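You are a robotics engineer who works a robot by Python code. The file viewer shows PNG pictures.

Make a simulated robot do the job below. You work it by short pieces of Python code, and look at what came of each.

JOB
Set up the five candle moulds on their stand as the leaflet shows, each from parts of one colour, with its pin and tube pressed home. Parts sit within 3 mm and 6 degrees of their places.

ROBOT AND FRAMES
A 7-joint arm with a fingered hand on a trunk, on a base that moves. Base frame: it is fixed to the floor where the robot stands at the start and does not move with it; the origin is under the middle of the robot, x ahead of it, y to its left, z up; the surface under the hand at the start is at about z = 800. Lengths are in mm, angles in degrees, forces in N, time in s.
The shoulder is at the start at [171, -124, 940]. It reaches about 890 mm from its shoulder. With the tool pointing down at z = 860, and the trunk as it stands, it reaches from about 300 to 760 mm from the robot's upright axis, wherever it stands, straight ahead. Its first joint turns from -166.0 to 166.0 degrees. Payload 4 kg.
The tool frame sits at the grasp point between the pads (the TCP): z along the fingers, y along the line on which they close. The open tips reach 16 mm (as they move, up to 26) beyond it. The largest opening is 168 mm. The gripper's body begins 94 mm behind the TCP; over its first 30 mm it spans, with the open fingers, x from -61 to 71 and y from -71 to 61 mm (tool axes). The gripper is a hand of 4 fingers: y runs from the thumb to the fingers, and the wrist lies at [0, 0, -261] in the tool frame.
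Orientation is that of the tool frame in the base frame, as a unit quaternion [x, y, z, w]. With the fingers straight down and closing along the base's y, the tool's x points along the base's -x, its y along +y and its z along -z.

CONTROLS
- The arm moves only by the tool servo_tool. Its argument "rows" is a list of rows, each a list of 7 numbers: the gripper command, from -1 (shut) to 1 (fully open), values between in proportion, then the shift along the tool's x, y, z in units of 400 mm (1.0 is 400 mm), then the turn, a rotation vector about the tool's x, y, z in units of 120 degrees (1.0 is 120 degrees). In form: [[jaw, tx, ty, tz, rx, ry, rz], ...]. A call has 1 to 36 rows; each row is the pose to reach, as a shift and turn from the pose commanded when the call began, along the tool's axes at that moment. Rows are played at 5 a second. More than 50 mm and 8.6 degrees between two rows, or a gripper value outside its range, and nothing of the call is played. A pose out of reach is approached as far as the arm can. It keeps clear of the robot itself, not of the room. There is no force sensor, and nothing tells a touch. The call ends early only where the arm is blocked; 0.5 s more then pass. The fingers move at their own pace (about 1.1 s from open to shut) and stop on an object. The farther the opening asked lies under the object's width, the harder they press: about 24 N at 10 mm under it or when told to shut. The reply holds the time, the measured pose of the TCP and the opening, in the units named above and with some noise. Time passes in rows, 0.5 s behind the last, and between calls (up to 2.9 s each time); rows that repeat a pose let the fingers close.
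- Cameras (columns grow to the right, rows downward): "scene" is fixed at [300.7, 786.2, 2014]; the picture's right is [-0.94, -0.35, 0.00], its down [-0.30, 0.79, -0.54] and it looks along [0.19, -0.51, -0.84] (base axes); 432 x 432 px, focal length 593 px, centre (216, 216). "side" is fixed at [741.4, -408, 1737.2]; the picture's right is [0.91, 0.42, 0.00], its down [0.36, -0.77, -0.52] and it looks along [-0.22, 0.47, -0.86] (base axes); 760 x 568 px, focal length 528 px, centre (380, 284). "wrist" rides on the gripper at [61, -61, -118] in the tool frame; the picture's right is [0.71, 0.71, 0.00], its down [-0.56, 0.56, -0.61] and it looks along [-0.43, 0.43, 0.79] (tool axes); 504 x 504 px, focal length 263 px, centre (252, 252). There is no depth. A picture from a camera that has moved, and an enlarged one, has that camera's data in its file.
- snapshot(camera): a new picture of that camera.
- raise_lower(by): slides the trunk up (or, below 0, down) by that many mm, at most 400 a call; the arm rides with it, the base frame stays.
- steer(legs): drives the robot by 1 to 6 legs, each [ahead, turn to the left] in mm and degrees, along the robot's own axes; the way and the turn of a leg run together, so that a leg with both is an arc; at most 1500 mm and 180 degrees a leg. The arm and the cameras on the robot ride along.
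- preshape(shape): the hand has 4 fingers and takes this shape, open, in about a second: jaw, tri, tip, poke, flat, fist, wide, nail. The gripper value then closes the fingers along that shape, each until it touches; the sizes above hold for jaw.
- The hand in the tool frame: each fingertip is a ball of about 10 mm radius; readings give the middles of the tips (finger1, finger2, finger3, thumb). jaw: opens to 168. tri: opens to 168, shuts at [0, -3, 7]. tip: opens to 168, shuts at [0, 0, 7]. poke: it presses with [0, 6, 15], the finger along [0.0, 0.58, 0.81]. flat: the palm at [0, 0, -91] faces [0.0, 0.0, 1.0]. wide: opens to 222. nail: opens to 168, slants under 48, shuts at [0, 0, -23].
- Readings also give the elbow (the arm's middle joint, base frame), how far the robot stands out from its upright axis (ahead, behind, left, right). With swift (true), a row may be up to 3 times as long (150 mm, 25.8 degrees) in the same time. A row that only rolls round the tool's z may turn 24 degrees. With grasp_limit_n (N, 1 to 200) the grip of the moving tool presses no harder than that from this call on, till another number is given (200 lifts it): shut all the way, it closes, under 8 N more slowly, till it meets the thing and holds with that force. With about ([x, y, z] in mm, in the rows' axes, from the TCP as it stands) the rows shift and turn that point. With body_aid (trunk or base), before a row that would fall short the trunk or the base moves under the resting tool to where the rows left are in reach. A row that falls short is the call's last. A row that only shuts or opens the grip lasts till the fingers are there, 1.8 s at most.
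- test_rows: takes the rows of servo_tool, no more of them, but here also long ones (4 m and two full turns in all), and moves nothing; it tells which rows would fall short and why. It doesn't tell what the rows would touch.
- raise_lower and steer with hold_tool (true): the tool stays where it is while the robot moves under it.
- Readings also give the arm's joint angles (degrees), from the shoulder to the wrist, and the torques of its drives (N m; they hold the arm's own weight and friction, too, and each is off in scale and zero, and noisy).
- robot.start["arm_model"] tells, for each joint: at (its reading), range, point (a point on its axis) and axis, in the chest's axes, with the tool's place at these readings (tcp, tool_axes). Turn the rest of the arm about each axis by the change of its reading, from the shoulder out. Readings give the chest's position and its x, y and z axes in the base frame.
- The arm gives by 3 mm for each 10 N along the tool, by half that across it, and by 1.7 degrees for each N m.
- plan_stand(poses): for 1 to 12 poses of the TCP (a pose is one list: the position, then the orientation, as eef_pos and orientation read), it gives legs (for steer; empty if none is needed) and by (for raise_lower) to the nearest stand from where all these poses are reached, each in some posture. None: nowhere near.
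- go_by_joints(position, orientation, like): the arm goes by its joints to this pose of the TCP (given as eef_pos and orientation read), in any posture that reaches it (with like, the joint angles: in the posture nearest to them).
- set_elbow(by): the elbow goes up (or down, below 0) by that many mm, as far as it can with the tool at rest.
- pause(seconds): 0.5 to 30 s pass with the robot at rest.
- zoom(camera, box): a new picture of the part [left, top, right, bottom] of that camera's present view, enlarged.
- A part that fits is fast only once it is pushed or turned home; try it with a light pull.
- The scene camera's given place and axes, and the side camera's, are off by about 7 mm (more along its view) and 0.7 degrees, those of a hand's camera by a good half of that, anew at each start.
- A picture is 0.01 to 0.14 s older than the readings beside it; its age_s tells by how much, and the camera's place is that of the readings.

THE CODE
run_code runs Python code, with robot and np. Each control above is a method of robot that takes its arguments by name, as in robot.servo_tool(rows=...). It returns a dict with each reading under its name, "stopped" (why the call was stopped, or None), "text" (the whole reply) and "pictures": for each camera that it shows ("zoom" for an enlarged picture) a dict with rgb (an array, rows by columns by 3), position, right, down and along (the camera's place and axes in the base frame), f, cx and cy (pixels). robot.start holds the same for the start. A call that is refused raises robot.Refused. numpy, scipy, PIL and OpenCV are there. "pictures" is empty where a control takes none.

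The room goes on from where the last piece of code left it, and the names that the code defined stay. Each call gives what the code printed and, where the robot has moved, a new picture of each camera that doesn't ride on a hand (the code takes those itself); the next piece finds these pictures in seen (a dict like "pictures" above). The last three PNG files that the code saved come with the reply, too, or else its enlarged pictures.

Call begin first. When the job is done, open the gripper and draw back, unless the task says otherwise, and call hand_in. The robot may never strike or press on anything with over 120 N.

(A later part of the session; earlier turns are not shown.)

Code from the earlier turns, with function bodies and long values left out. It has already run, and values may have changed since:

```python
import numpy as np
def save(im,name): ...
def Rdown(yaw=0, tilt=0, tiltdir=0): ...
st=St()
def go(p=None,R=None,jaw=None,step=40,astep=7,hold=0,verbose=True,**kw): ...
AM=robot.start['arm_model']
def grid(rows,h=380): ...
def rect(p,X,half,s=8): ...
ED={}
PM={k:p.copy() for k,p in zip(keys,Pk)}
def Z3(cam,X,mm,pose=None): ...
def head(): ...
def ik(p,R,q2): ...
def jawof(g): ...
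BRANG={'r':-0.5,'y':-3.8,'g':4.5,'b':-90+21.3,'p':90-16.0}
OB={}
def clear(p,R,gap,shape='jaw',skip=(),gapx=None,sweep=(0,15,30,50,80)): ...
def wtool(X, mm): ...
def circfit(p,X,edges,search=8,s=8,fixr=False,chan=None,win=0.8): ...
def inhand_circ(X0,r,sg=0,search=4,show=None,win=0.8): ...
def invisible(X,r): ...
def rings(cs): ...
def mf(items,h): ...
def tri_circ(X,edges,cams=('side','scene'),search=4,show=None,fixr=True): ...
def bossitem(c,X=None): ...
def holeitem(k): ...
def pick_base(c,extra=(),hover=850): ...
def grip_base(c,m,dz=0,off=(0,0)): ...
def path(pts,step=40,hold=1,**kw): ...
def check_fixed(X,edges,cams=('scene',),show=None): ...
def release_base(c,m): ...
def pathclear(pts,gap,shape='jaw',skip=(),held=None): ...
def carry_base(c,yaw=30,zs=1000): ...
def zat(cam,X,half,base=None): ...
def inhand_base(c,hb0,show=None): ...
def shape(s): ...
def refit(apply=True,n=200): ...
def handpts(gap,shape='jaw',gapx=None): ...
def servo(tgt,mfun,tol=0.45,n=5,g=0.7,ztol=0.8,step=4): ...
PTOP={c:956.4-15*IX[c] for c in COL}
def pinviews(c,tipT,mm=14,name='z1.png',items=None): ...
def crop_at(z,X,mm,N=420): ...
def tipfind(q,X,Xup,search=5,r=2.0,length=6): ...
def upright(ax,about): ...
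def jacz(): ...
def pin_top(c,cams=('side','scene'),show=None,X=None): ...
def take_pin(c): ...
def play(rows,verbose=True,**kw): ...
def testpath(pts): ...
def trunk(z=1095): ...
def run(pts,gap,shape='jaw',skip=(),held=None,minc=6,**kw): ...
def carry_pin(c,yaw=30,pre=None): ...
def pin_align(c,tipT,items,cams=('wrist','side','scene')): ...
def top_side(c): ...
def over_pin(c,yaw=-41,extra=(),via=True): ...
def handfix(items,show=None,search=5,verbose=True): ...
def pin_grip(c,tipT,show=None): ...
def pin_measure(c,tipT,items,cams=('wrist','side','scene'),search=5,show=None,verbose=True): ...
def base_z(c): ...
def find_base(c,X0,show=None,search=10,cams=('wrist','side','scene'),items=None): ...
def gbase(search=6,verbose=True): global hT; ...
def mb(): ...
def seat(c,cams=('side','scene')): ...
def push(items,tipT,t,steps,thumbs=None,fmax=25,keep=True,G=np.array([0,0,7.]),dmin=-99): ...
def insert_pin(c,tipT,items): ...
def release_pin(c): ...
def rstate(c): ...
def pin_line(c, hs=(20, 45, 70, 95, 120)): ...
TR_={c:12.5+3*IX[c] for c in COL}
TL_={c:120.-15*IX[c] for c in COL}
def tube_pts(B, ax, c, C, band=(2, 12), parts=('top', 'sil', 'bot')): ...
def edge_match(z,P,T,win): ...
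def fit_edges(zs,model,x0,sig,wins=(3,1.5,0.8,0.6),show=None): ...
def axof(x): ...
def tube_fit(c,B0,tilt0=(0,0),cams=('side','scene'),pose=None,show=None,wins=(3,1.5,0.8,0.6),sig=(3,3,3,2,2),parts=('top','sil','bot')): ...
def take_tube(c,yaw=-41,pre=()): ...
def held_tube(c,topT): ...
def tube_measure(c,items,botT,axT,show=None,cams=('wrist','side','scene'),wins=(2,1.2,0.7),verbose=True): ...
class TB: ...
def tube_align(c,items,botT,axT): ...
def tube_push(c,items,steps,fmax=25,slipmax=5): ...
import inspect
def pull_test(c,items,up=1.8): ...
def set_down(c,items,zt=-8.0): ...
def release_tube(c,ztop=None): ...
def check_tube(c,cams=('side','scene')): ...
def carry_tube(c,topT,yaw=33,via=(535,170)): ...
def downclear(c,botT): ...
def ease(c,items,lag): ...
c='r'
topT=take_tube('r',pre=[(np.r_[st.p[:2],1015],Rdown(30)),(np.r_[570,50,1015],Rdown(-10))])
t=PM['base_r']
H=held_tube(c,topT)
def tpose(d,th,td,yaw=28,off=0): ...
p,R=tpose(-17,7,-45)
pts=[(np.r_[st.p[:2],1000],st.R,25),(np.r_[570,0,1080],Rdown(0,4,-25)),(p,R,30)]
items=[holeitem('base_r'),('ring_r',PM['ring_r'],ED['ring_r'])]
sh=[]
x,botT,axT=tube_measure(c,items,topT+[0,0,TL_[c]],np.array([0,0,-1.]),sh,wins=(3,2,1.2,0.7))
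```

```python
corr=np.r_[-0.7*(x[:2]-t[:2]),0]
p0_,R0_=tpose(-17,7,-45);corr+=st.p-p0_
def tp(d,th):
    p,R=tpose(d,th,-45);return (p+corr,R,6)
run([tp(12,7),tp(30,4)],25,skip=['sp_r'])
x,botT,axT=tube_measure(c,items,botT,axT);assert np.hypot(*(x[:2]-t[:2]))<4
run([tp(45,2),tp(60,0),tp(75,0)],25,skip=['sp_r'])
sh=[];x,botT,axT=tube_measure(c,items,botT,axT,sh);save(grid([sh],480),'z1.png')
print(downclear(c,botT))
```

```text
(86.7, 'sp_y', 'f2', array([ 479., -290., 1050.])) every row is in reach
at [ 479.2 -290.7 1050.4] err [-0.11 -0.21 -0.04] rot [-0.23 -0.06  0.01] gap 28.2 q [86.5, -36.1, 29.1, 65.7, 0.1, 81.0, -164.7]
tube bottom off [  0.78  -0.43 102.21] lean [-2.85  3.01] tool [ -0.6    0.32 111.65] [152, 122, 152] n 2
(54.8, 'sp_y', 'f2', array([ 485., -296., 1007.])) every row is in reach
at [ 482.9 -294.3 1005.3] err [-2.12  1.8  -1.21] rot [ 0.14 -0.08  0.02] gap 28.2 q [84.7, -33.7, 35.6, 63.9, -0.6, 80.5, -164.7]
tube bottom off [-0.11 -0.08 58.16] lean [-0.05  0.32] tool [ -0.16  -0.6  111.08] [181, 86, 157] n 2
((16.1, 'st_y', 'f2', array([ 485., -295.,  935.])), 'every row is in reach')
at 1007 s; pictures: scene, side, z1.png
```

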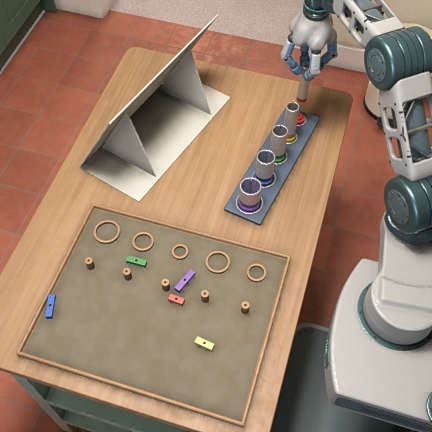

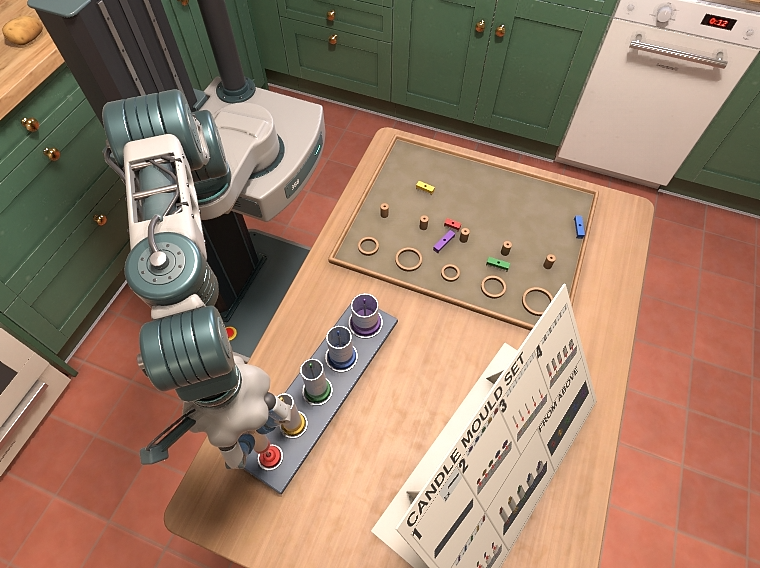

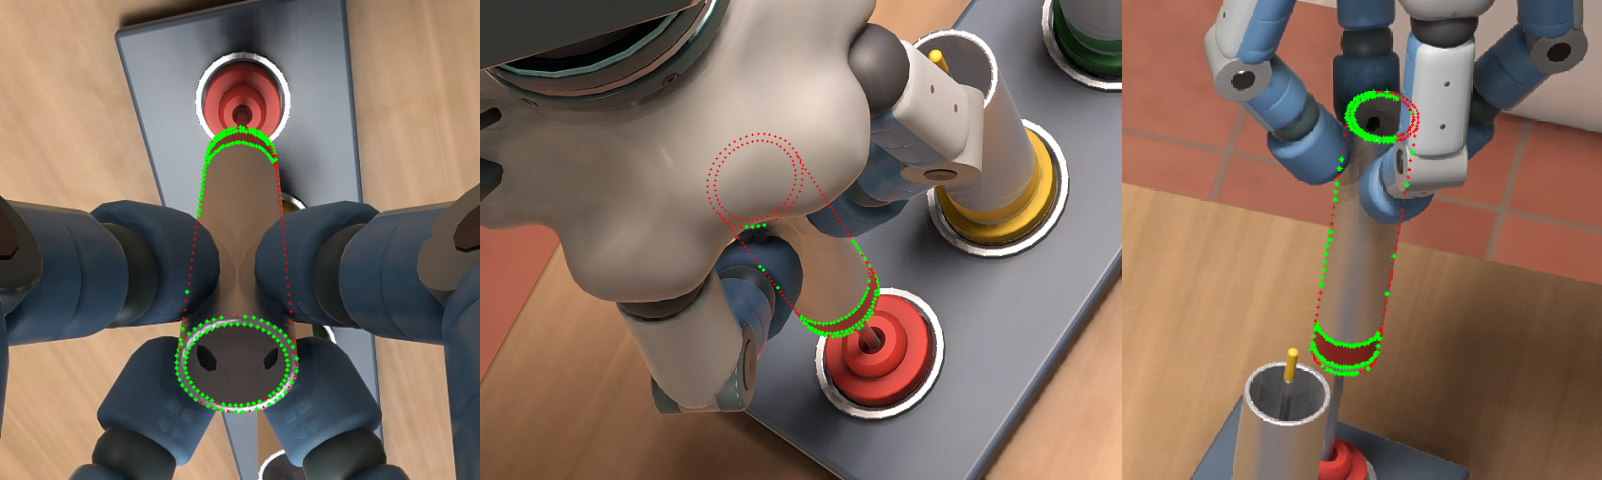

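```python
items=[('ring_r',PM['ring_r'],ED['ring_r'])]
tube_align(c,items,botT,axT)
```

```text
tube bottom off [ 1.3   0.43 17.66] lean [-0.52 -0.02] tool [ -1.3   -0.34 111.  ] [191, 86, 110] n 1
servo left [ 0.37 -0.62 -0.53] after 2 gap 28.9 tq [-15.39, -6.06]
servo left [-0.23  0.59 -0.57] after 2 gap 28.7 tq [-15.41, -6.24]
tube bottom off [ 0.22 -0.58  3.59] lean [ 0.39 -0.28] tool [ -0.12   0.95 110.87] [196, 88, 124] n 1
at 1015 s; pictures: scene, side, z3.png
```

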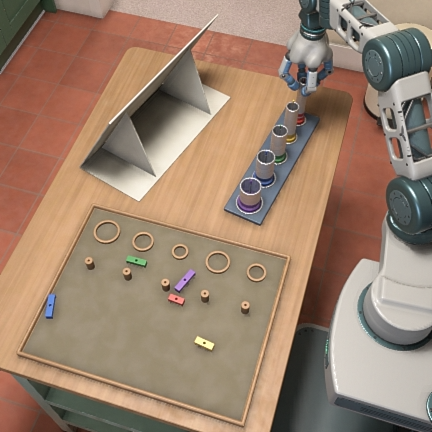

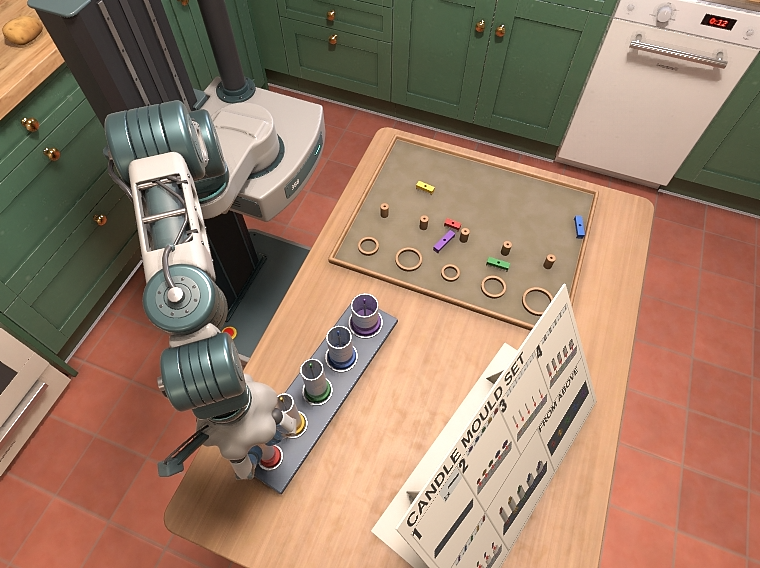

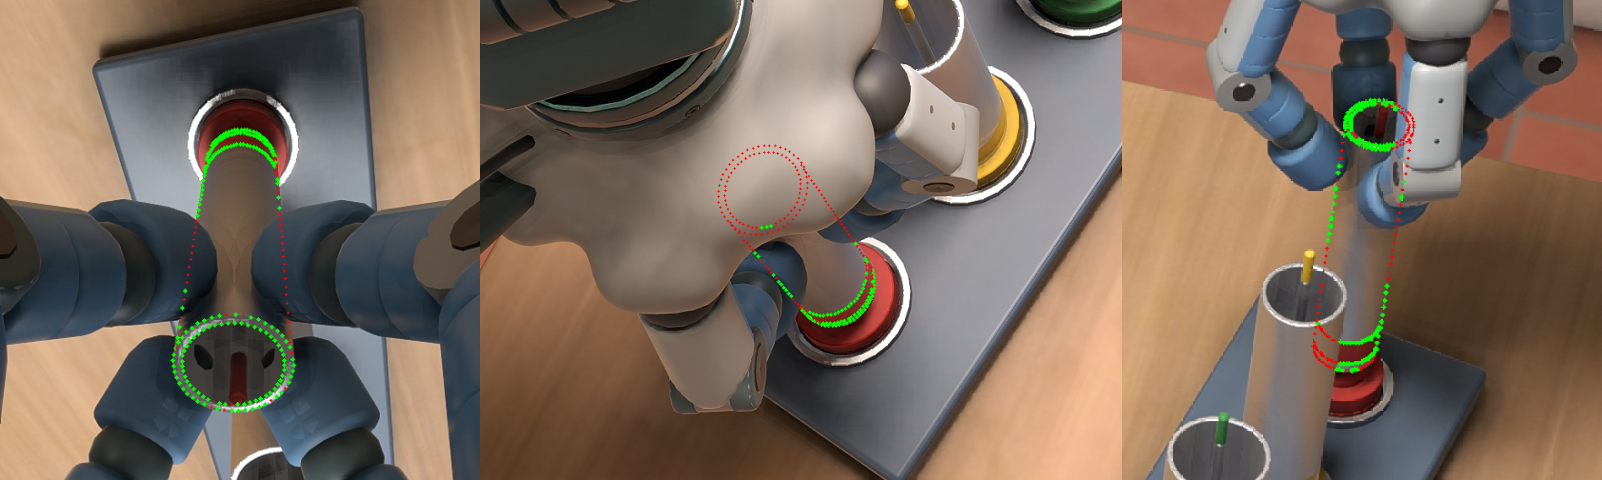

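```python
go(hold=2,grasp_limit_n=28,jaw=jawof(2*TR_[c]-20),verbose=False)
x,TB.bot,TB.ax=tube_measure(c,items,TB.bot,TB.ax);TB.x=x
assert np.hypot(*(x[:2]-PM['base_'+c][:2]))<1.8
tube_push(c,items,[3,3,3,2,2,2,2,2,2,2,2,2],fmax=22)
```

```text
tube bottom off [ 0.91 -0.84  3.77] lean [ 0.03 -0.02] tool [ -0.51   0.38 110.6 ] [198, 76, 122] n 1
bottom [0.17 1.04 0.98] lean [ 0.02 -0.04] slip 0.1 lag 0.1 F [ 0.4 -0.3]
bottom [ 0.73 -0.43 -2.73] lean [ 0.05 -0.08] slip 0.0 lag -0.5 F [-0.4 -0. ]
bottom [-0.01 -0.2  -5.62] lean [ 0.12 -0.02] slip 0.1 lag -0.5 F [-0.1 -0.4]
bottom [ 0.67 -0.39 -6.62] lean [ 0.25 -0.05] slip 0.2 lag 0.4 F [-0.4 -0.2]
bottom [-0.71 -0.08 -8.29] lean [-0.06  0.3 ] slip 0.4 lag 0.5 F [3.  2.5]
bottom [-0.27 -0.38 -7.98] lean [-0.06  0.1 ] slip 0.4 lag 2.8 F [5.2 5.5]
bottom [-0.43 -0.52 -8.15] lean [-0.15 -0.05] slip 0.1 lag 5.0 F [9.1 8.6]
bottom [-0.46 -0.49 -8.19] lean [-0.32 -0.08] slip 0.8 lag 6.3 F [10.4  9.2]
bottom [-0.47 -0.64 -8.11] lean [-0.03  0.  ] slip 0.6 lag 8.5 F [14.8 13.5]
bottom [-0.56 -0.63 -8.3 ] lean [-0.06  0.02] slip 1.2 lag 9.8 F [17.7 17.6]
bottom [-0.59 -0.75 -7.94] lean [-0.22  0.23] slip 0.6 lag 12.7 F [21.2 21.3]
bottom [-0.42 -0.61 -8.5 ] lean [0.49 0.29] slip 1.5 lag 13.2 F [25.1 25.4]
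at 1034 s; pictures: scene, side, z1.png
```

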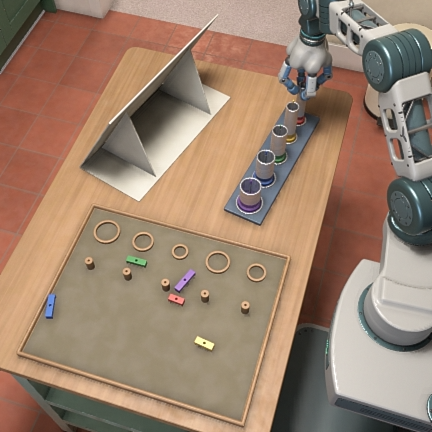

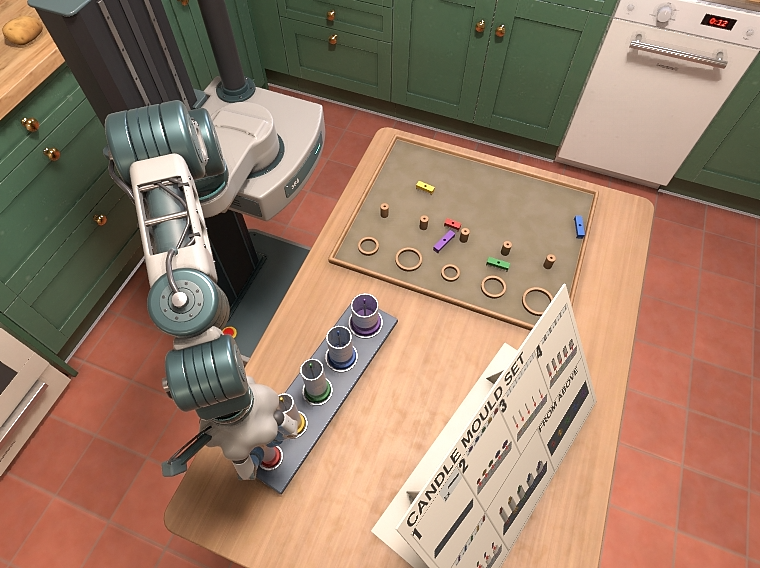

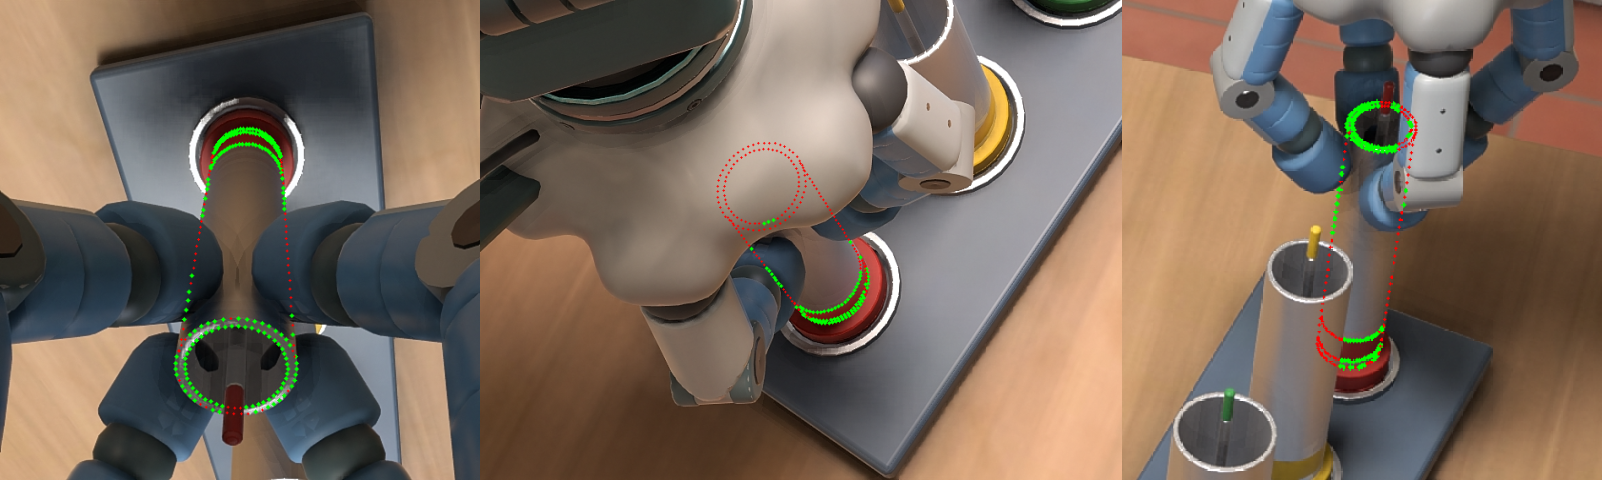

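```python
ease(c,items,st.lag-0.5)
pull_test(c,items,up=0.9)
```

```text
tube bottom off [-0.47 -0.69 -8.02] lean [0.56 0.38] tool [  0.84   0.38 109.53] [197, 67, 120] n 1
bottom [-0.38 -0.68 -8.04] [-13.22, -4.72] [  0.78   0.18 109.69]
bottom [-0.31 -0.79 -7.95] [-14.58, -5.97] [  0.73   0.74 110.26]
bottom [-0.32 -0.76 -7.93] [-15.48, -5.81] [  0.7    0.67 110.33]
bottom [ 0.27 -1.13 -7.15] [-15.99, -6.19] [  0.26   0.32 110.44]
bottom [ 0.13 -0.39 -4.71] [-15.61, -6.1] [  0.16   0.32 110.82]
at 1039 s; pictures: scene, side, z1.png
```

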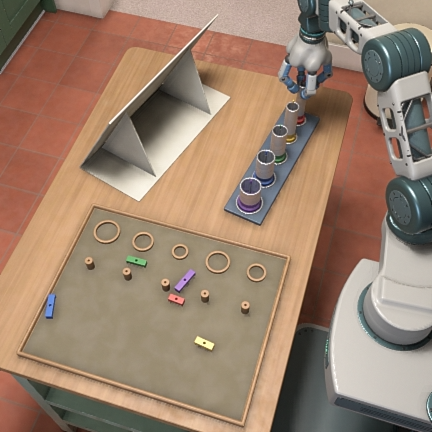

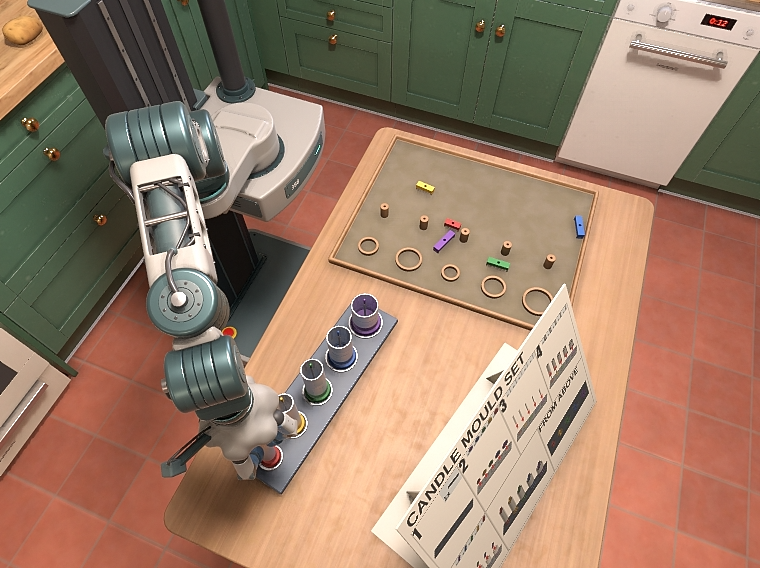

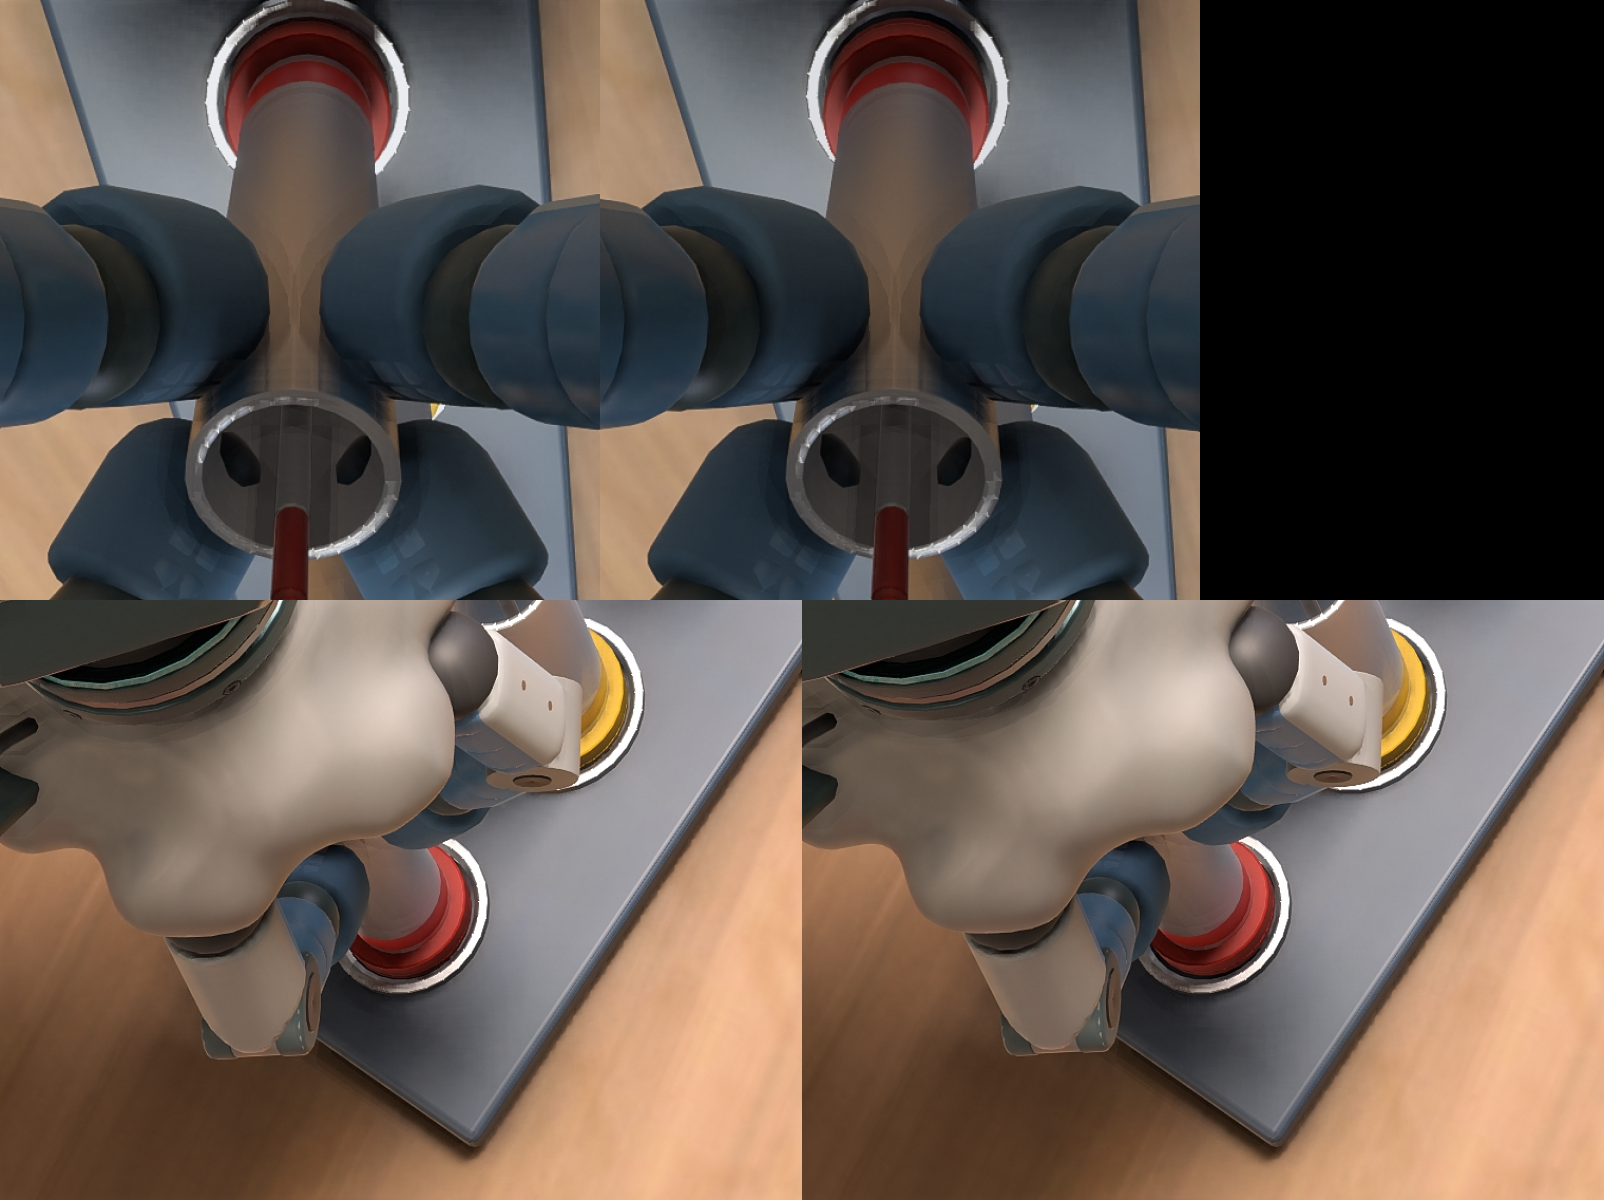

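```python
set_down('r',items,zt=-8.0)
release_tube('r')
x,sh=check_tube('r');save(grid([sh],480),'z1.png');print(st.last['chest position'])
```

```text
bottom [ 0.11 -0.53 -5.98] ring off [ 0.3  -0.44] [-15.5, -6.18]
bottom [-0.88 -1.21 -7.51] ring off [-0.69 -1.12] [-15.8, -6.27]
bottom [-0.48 -1.13 -7.85] ring off [-0.29 -1.04] [-14.72, -5.7]
[[30.1, 1.1, 5.8], [-0.2, 28.6, 5.4], [-29.4, 0.2, 6.1], [-0.1, -30.1, 6.4]]
(21.0, 'st_y', 'f2', array([ 486., -297.,  948.])) every row is in reach
at [ 483.1 -295.6 1004.2] err [-2.78  1.37 -1.2 ] rot [ 0.03 -0.11  0.02] gap 41.3 q [83.1, -31.5, 35.0, 65.1, -0.6, 79.9, -165.4]
tube r bottom [-0.41 -1.03 -8.41] ring off [-0.21 -0.94] lean [-0.04  0.04] [174, 142]
[77.9, 210.2, 1086.0]
at 1045 s; pictures: scene, side, z1.png
```

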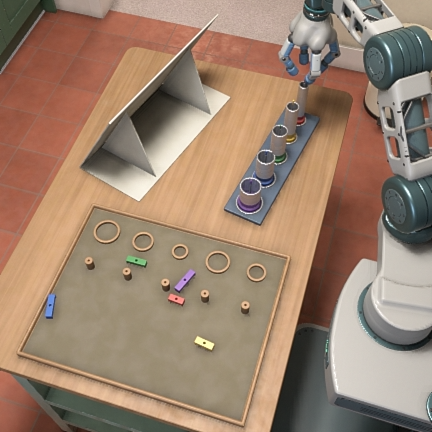

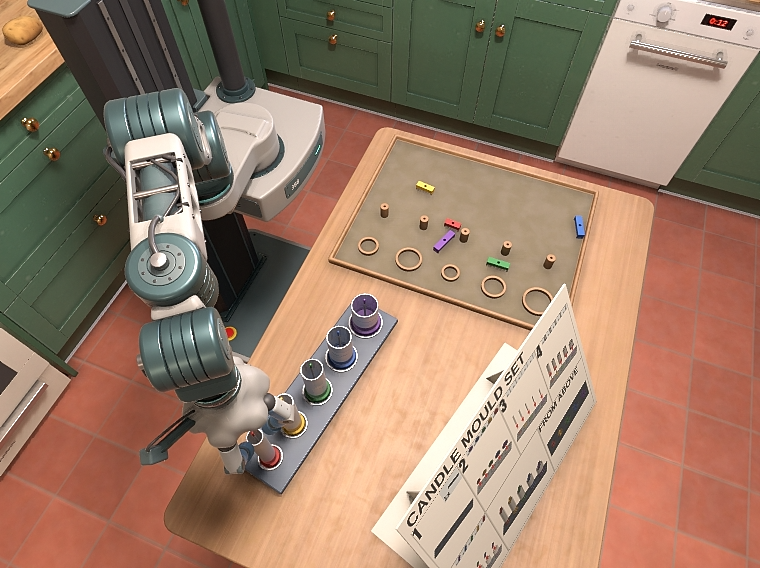

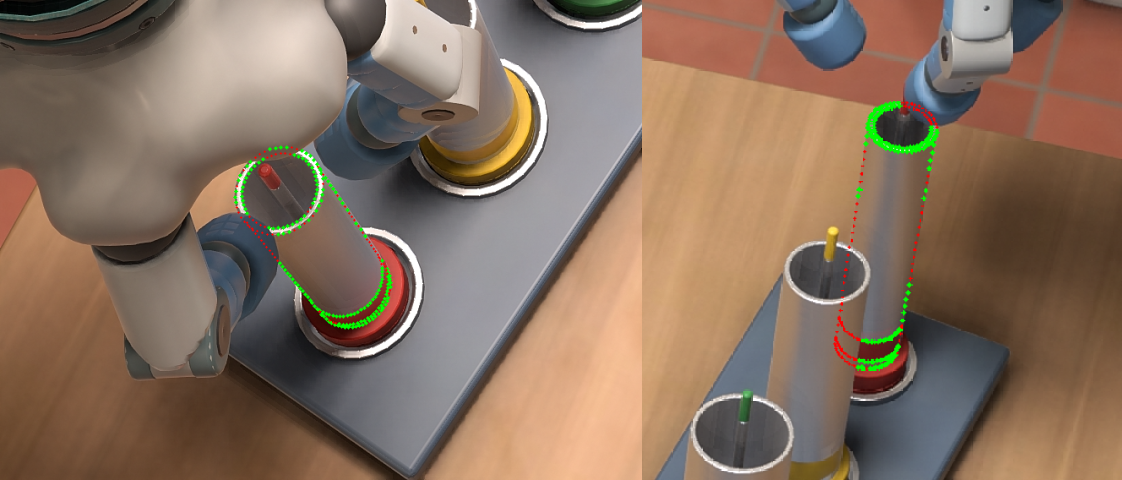

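```python
PM['base_r'][:2]=x[:2]
run([(np.r_[st.p[:2]+[2,4],1020],st.R,12),(np.r_[560,-100,1025],Rdown(10)),(np.r_[560,150,1000],Rdown(-20)),(np.r_[470,385,960],Rdown(-41))],41)
TT={}
for cc in 'rygbp':
    x,sh=check_tube(cc);TT[cc]=x[:3]+axof(x)*TL_[cc];print('  top',TT[cc])
    PM['base_'+cc][:2]=x[:2];OB['st_'+cc]=[('cyl',x[:2].copy(),TR_[cc]+0.3,828,828+TL_[cc])]
    OB['sp_'+cc]=[('cap',np.r_[x[:2],836],np.r_[x[:2],PTOP[cc]+12],2.2)]
z=robot.zoom(camera='side',box=[430,380,610,560]);save(z['pictures']['zoom']['rgb'],'z1.png')
z=robot.zoom(camera='side',box=[220,280,420,500]);save(z['pictures']['zoom']['rgb'],'z2.png')
```

```text
(33.4, 'sp_r', 'f1', array([ 487., -295., 1013.])) every row is in reach
at [468.6 387.1 957.9] err [-1.4  2.1 -2.1] rot [ 0.11 -0.04 -0.07] gap 41.3 q [37.7, -87.8, 6.6, 115.5, 0.0, 57.8, 4.9]
tube r bottom [-0.08 -0.09 -8.32] ring off [-0.29 -1.03] lean [-0.01  0.1 ] [201, 185]
  top [ 484.93 -296.16  947.62]
tube y bottom [-0.06 -0.07 -8.39] ring off [-0.2  -0.45] lean [0.01 0.11] [211, 180]
  top [ 492.26 -229.9   932.59]
tube g bottom [-0.24 -0.27 -8.13] ring off [-0.08  0.7 ] lean [0.16 0.23] [210, 179]
  top [ 500.42 -157.07  917.82]
tube b bottom [ 0.35 -0.08 -8.13] ring off [0.67 0.35] lean [-0.14  0.21] [218, 168]
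  top [509.29 -79.92 902.92]
tube p bottom [ 0.35 -0.31 -8.1 ] ring off [-0.07 -0.36] lean [-0.12  0.4 ] [230, 75]
  top [517.73   3.3  888.05]
at 1052 s; pictures: scene, side, z1.png, z2.png
```

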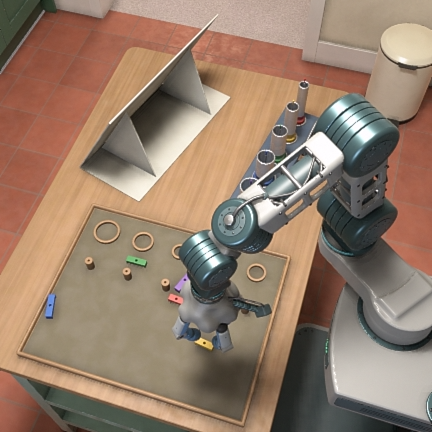

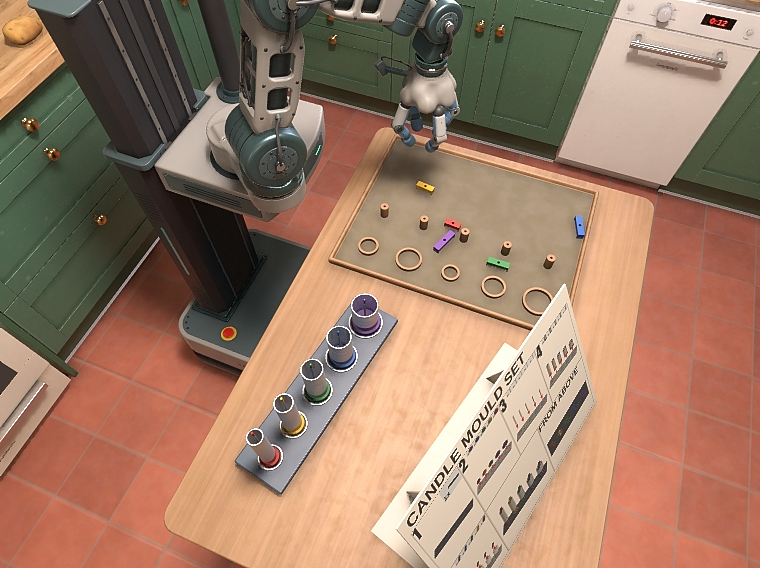

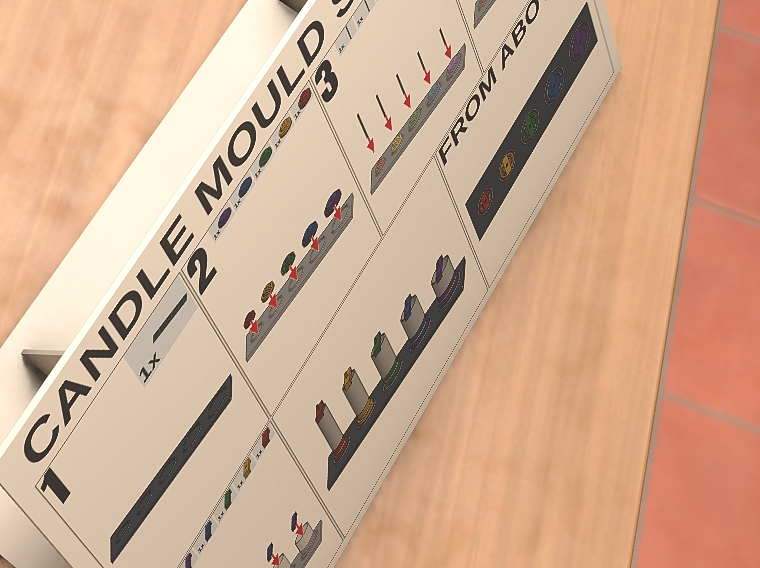

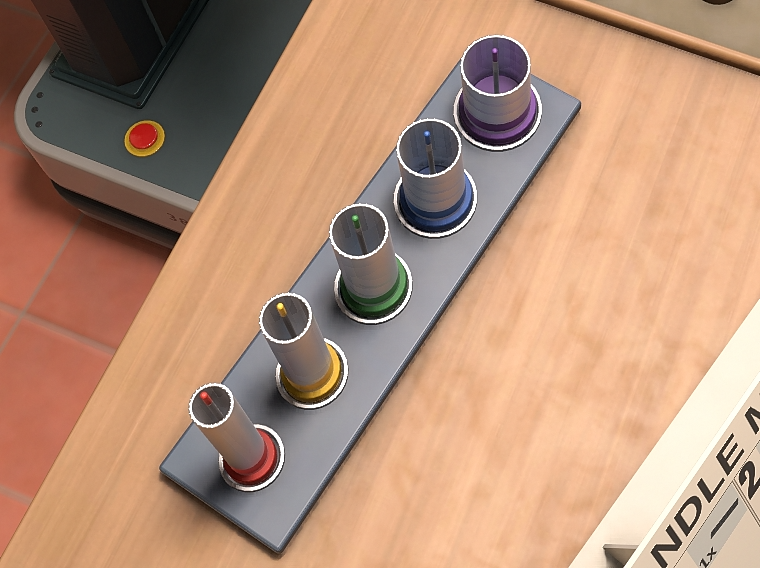

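```python
import cv2
z=robot.zoom(camera='side',box=[522,373,606,464])['pictures']['zoom']['rgb'];H_,W_=z.shape[:2];print(z.shape)
# stand's corners in the 430..610 x 380..560 enlargement (760x568 -> true box 400..640)
cs=np.array([[467,213],[586,2],[598,37],[480,242]],float);src=np.c_[400+cs[:,0]*240.8/760-0.4,380+cs[:,1]*180/568]
bw=91*W_/H_;s2=np.c_[(src[:,0]-(564-bw/2))*W_/bw,(src[:,1]-373)*H_/91]
M=cv2.getPerspectiveTransform(s2.astype('f4'),np.array([[100,80],[1400,80],[1400,380],[100,380]],'f4'))
im=cv2.warpPerspective(z,M,(1500,460),flags=cv2.INTER_CUBIC);im=(255*(im/255.)**0.6).astype('u1');save(im,'z1.png')
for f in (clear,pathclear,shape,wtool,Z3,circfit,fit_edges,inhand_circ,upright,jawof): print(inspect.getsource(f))
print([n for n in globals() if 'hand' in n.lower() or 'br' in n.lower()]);print({k:v for k,v in ED.items() if k.startswith('br')})
```

```text
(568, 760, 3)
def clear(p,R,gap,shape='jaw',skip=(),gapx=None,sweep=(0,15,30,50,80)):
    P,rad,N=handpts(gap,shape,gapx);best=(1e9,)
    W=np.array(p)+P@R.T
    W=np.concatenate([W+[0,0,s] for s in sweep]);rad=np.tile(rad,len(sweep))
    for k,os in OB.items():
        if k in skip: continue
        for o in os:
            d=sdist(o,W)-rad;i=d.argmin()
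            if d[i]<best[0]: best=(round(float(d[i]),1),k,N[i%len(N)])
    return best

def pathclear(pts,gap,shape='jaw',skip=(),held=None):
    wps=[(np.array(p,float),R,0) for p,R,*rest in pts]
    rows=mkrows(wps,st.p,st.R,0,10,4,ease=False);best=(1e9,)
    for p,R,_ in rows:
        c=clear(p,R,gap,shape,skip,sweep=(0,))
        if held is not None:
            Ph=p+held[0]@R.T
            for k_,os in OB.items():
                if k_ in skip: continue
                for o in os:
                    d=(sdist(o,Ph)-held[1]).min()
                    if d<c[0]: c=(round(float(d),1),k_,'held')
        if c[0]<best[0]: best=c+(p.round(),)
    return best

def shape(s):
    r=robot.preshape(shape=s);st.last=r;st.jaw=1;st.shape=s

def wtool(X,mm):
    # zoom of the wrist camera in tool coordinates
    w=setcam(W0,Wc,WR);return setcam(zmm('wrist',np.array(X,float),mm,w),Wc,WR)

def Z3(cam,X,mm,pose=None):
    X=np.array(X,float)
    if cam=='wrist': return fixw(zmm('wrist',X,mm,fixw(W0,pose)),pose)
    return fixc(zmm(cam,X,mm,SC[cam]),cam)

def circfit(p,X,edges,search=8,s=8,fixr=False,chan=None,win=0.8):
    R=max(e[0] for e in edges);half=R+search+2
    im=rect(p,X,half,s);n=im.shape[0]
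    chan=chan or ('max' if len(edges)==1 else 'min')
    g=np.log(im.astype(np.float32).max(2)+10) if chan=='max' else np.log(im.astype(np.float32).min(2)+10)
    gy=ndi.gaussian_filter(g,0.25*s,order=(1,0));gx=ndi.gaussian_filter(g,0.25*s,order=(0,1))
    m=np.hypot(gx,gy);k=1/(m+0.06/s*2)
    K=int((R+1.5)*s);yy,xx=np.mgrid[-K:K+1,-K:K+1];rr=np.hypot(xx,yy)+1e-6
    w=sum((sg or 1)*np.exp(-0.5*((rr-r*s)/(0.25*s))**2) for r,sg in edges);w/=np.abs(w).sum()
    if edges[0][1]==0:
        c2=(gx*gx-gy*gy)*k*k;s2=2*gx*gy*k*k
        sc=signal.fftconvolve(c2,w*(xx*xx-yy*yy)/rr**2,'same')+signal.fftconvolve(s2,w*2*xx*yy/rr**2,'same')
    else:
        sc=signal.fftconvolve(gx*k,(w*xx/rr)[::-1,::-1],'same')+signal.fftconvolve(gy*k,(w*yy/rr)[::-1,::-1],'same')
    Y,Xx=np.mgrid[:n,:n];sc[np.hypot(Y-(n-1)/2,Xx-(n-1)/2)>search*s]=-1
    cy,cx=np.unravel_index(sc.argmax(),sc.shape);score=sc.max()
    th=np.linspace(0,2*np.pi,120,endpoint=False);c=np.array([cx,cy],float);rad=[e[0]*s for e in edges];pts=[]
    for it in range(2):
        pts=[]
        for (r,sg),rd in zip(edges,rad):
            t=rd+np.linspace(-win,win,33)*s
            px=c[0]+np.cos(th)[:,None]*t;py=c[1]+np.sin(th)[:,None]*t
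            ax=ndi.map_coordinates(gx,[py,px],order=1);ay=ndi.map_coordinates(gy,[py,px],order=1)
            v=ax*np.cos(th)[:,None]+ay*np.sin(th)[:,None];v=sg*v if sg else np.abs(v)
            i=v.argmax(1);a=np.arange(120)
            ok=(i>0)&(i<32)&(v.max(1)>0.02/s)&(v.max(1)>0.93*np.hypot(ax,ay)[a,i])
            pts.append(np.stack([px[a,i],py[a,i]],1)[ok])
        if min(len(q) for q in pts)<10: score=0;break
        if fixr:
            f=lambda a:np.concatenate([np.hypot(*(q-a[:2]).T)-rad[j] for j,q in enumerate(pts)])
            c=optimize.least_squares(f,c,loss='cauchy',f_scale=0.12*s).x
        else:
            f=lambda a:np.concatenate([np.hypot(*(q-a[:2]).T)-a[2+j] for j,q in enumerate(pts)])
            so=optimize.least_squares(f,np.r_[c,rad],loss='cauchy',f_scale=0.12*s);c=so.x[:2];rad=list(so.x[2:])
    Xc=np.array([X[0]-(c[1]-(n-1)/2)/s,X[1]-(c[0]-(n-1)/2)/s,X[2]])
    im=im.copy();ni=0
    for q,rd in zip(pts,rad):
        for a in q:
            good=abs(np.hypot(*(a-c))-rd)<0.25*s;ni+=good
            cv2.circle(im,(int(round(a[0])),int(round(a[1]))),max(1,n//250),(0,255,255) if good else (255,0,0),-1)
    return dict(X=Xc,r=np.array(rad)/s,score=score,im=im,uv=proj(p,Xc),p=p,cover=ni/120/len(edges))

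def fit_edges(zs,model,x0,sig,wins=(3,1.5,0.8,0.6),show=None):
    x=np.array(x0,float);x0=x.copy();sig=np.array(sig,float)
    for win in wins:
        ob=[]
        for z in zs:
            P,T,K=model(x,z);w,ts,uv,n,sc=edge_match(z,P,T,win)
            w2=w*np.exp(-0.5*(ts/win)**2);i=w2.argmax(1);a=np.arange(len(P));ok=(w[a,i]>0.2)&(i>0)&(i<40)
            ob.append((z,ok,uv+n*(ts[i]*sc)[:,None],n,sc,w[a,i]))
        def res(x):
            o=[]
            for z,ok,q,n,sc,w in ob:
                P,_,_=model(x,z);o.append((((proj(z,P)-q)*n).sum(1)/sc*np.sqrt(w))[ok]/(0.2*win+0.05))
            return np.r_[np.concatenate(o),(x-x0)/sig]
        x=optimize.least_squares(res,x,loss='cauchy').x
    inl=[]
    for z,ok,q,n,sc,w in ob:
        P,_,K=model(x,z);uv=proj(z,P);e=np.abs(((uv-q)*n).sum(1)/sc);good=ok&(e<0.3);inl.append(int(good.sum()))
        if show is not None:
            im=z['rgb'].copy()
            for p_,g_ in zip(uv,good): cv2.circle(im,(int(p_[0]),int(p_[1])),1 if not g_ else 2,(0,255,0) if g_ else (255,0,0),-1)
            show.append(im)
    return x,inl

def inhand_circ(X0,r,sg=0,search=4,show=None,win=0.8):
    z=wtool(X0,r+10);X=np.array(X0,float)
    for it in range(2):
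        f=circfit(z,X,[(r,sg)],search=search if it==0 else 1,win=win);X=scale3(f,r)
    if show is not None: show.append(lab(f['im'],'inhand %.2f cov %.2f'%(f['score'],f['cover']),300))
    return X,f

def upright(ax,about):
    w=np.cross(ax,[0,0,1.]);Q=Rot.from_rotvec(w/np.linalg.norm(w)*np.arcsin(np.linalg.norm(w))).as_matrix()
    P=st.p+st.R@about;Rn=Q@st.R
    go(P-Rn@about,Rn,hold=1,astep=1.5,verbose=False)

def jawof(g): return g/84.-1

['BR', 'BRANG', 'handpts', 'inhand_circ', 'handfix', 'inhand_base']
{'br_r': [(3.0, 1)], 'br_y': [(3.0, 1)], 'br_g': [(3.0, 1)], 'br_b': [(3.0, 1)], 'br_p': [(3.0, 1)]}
at 1052 s; pictures: z1.png
```

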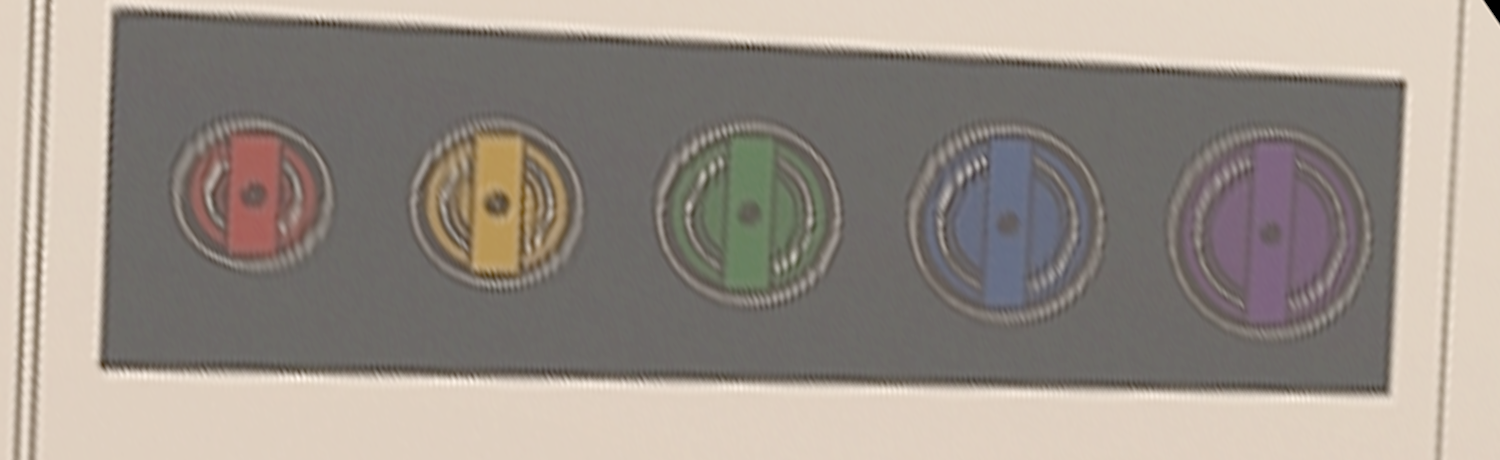

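```python
def rview(cam,X,half,s=5,pose=None):
    z=Z3(cam,X,half*1.1,pose);im=rect(z,np.array(X,float),half,s).copy();n=im.shape[0]
    for k in range(-int(half//10),int(half//10)+1):
        a=int((n-1)/2+k*10*s);cv2.line(im,(a,0),(a,6),(255,255,0),1);cv2.line(im,(0,a),(6,a),(255,255,0),1)
    return im
def drawOB(im,X,s):
    n=im.shape[0];f=lambda P:(int((n-1)/2-(P[1]-X[1])*s),int((n-1)/2-(P[0]-X[0])*s))
    for k,os in OB.items():
        for o in os:
            if o[0]=='cap' and k=='rim': cv2.line(im,f(o[1]),f(o[2]),(255,0,0),1)
            if o[0]=='box':
                u=np.array([np.cos(o[2]),np.sin(o[2])]);v=np.array([-u[1],u[0]])
                cv2.polylines(im,[np.array([f(o[1]+a*o[3]*u+b*o[4]*v) for a,b in((1,1),(1,-1),(-1,-1),(-1,1))])],True,(255,255,255),1)
    return im
ims=[]
for cam in ('side','scene'):
    row=[]
    for zz in (820.2,815,806.2):
        X=np.r_[PM['br_b'][:2],zz];row.append(drawOB(rview(cam,X,50),X,5))
    ims.append(row)
save(grid(ims,500),'z1.png')
```

```text
at 1052 s; pictures: z1.png
```

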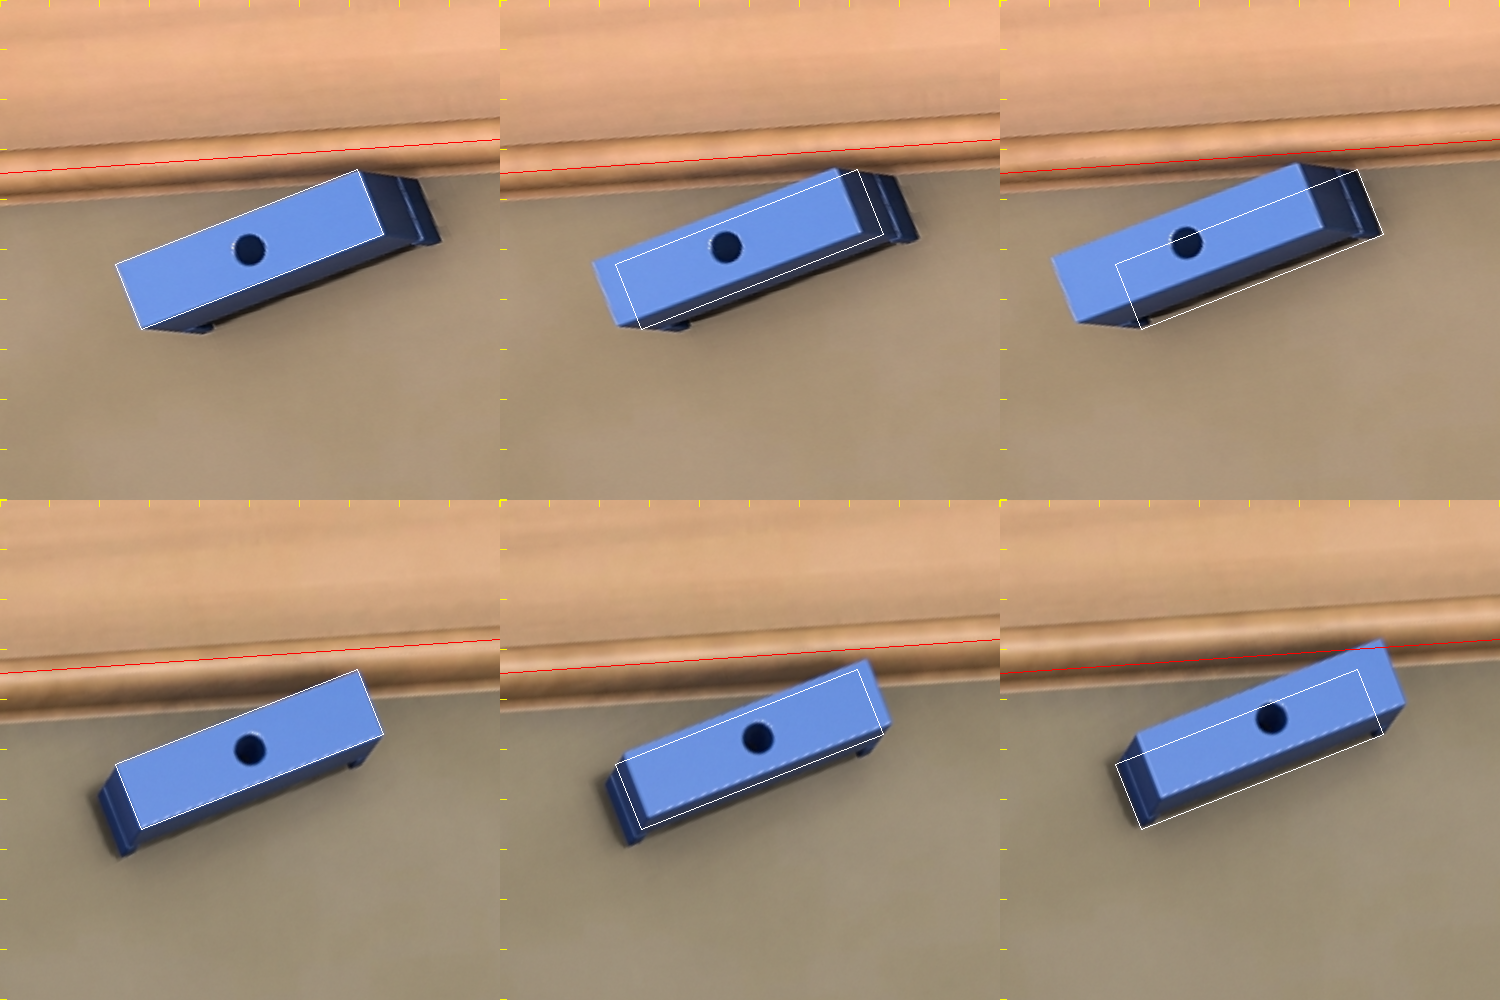

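```python
print(BRANG)
BL={c_:34+6*i for i,c_ in enumerate('rygbp')};AZ=-6.25
def placeclear(c,yaw,gap,shp,dz=14.2):
    return clear(TT[c]+[0,0,dz],Rdown(yaw),gap,shp,skip=['st_'+c,'sp_'+c,'sb_'+c])
def pickclear(c,yaw,gap,shp,du=0,dv=0,z=824.6,skip=()):
    a=np.radians(BRANG[c] if c in BRANG else BRANG['br_'+c]);u=np.array([np.cos(a),np.sin(a)]);v=np.array([-u[1],u[0]])
    return clear(np.r_[PM['br_'+c][:2]+du*u+dv*v,z],Rdown(yaw),gap,shp,skip=['br_'+c]+list(skip))
ba=lambda c:BRANG[c] if c in BRANG else BRANG['br_'+c]
print('red tip ends',[pickclear('r',ba('r')-90+dy,42,'droop',dv=dv) for dv,dy in((0,0),(1.5,0),(0,4))],placeclear('r',AZ-90,44,'droop',12))
for c_ in 'ygbp':
    print(c_,'diag pick',pickclear(c_,ba(c_)-45,38,'jaw',skip=['br_r']),'place diag',placeclear(c_,AZ-45,40,'jaw'),'straight',placeclear(c_,AZ,BL[c_]+6,'jaw'),'pick straight',pickclear(c_,ba(c_),BL[c_]+8,'jaw',skip=['br_r']))
print([pickclear('g',ba('g')-45,37,'jaw',du=du) for du in (-2,0,2,3,4)])
```

```text
{'r': -0.5, 'y': -3.8, 'g': 4.5, 'b': -68.7, 'p': 74.0}
red tip ends [(2.3, 'hold_p', 'f2'), (1.0, 'br_p', 'f3'), (3.9, 'br_p', 'f3')] (13.1, 'st_y', 'f1')
y diag pick (42.9, 'hold_g', 'f3') place diag (25.3, 'st_r', 'th') straight (1.9, 'sp_r', 'th') pick straight (44.6, 'hold_g', 'th')
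g diag pick (2.9, 'wr', 'f3') place diag (27.8, 'st_y', 'th') straight (4.8, 'st_y', 'th') pick straight (-13.6, 'hold_y', 'f2')
b diag pick (-5.8, 'rim', 'f1') place diag (28.6, 'st_g', 'th') straight (4.0, 'st_g', 'th') pick straight (-5.1, 'rim', 'f3')
p diag pick (-10.0, 'hold_p', 'f3') place diag (30.7, 'st_b', 'f3') straight (4.4, 'st_b', 'th') pick straight (-8.2, 'hold_g', 'f2')
[(2.4, 'wr', 'f3'), (3.1, 'wr', 'f3'), (3.8, 'wr', 'f3'), (4.3, 'wr', 'f3'), (4.7, 'wr', 'f3')]
at 1052 s; pictures: none, as the robot has not moved
```

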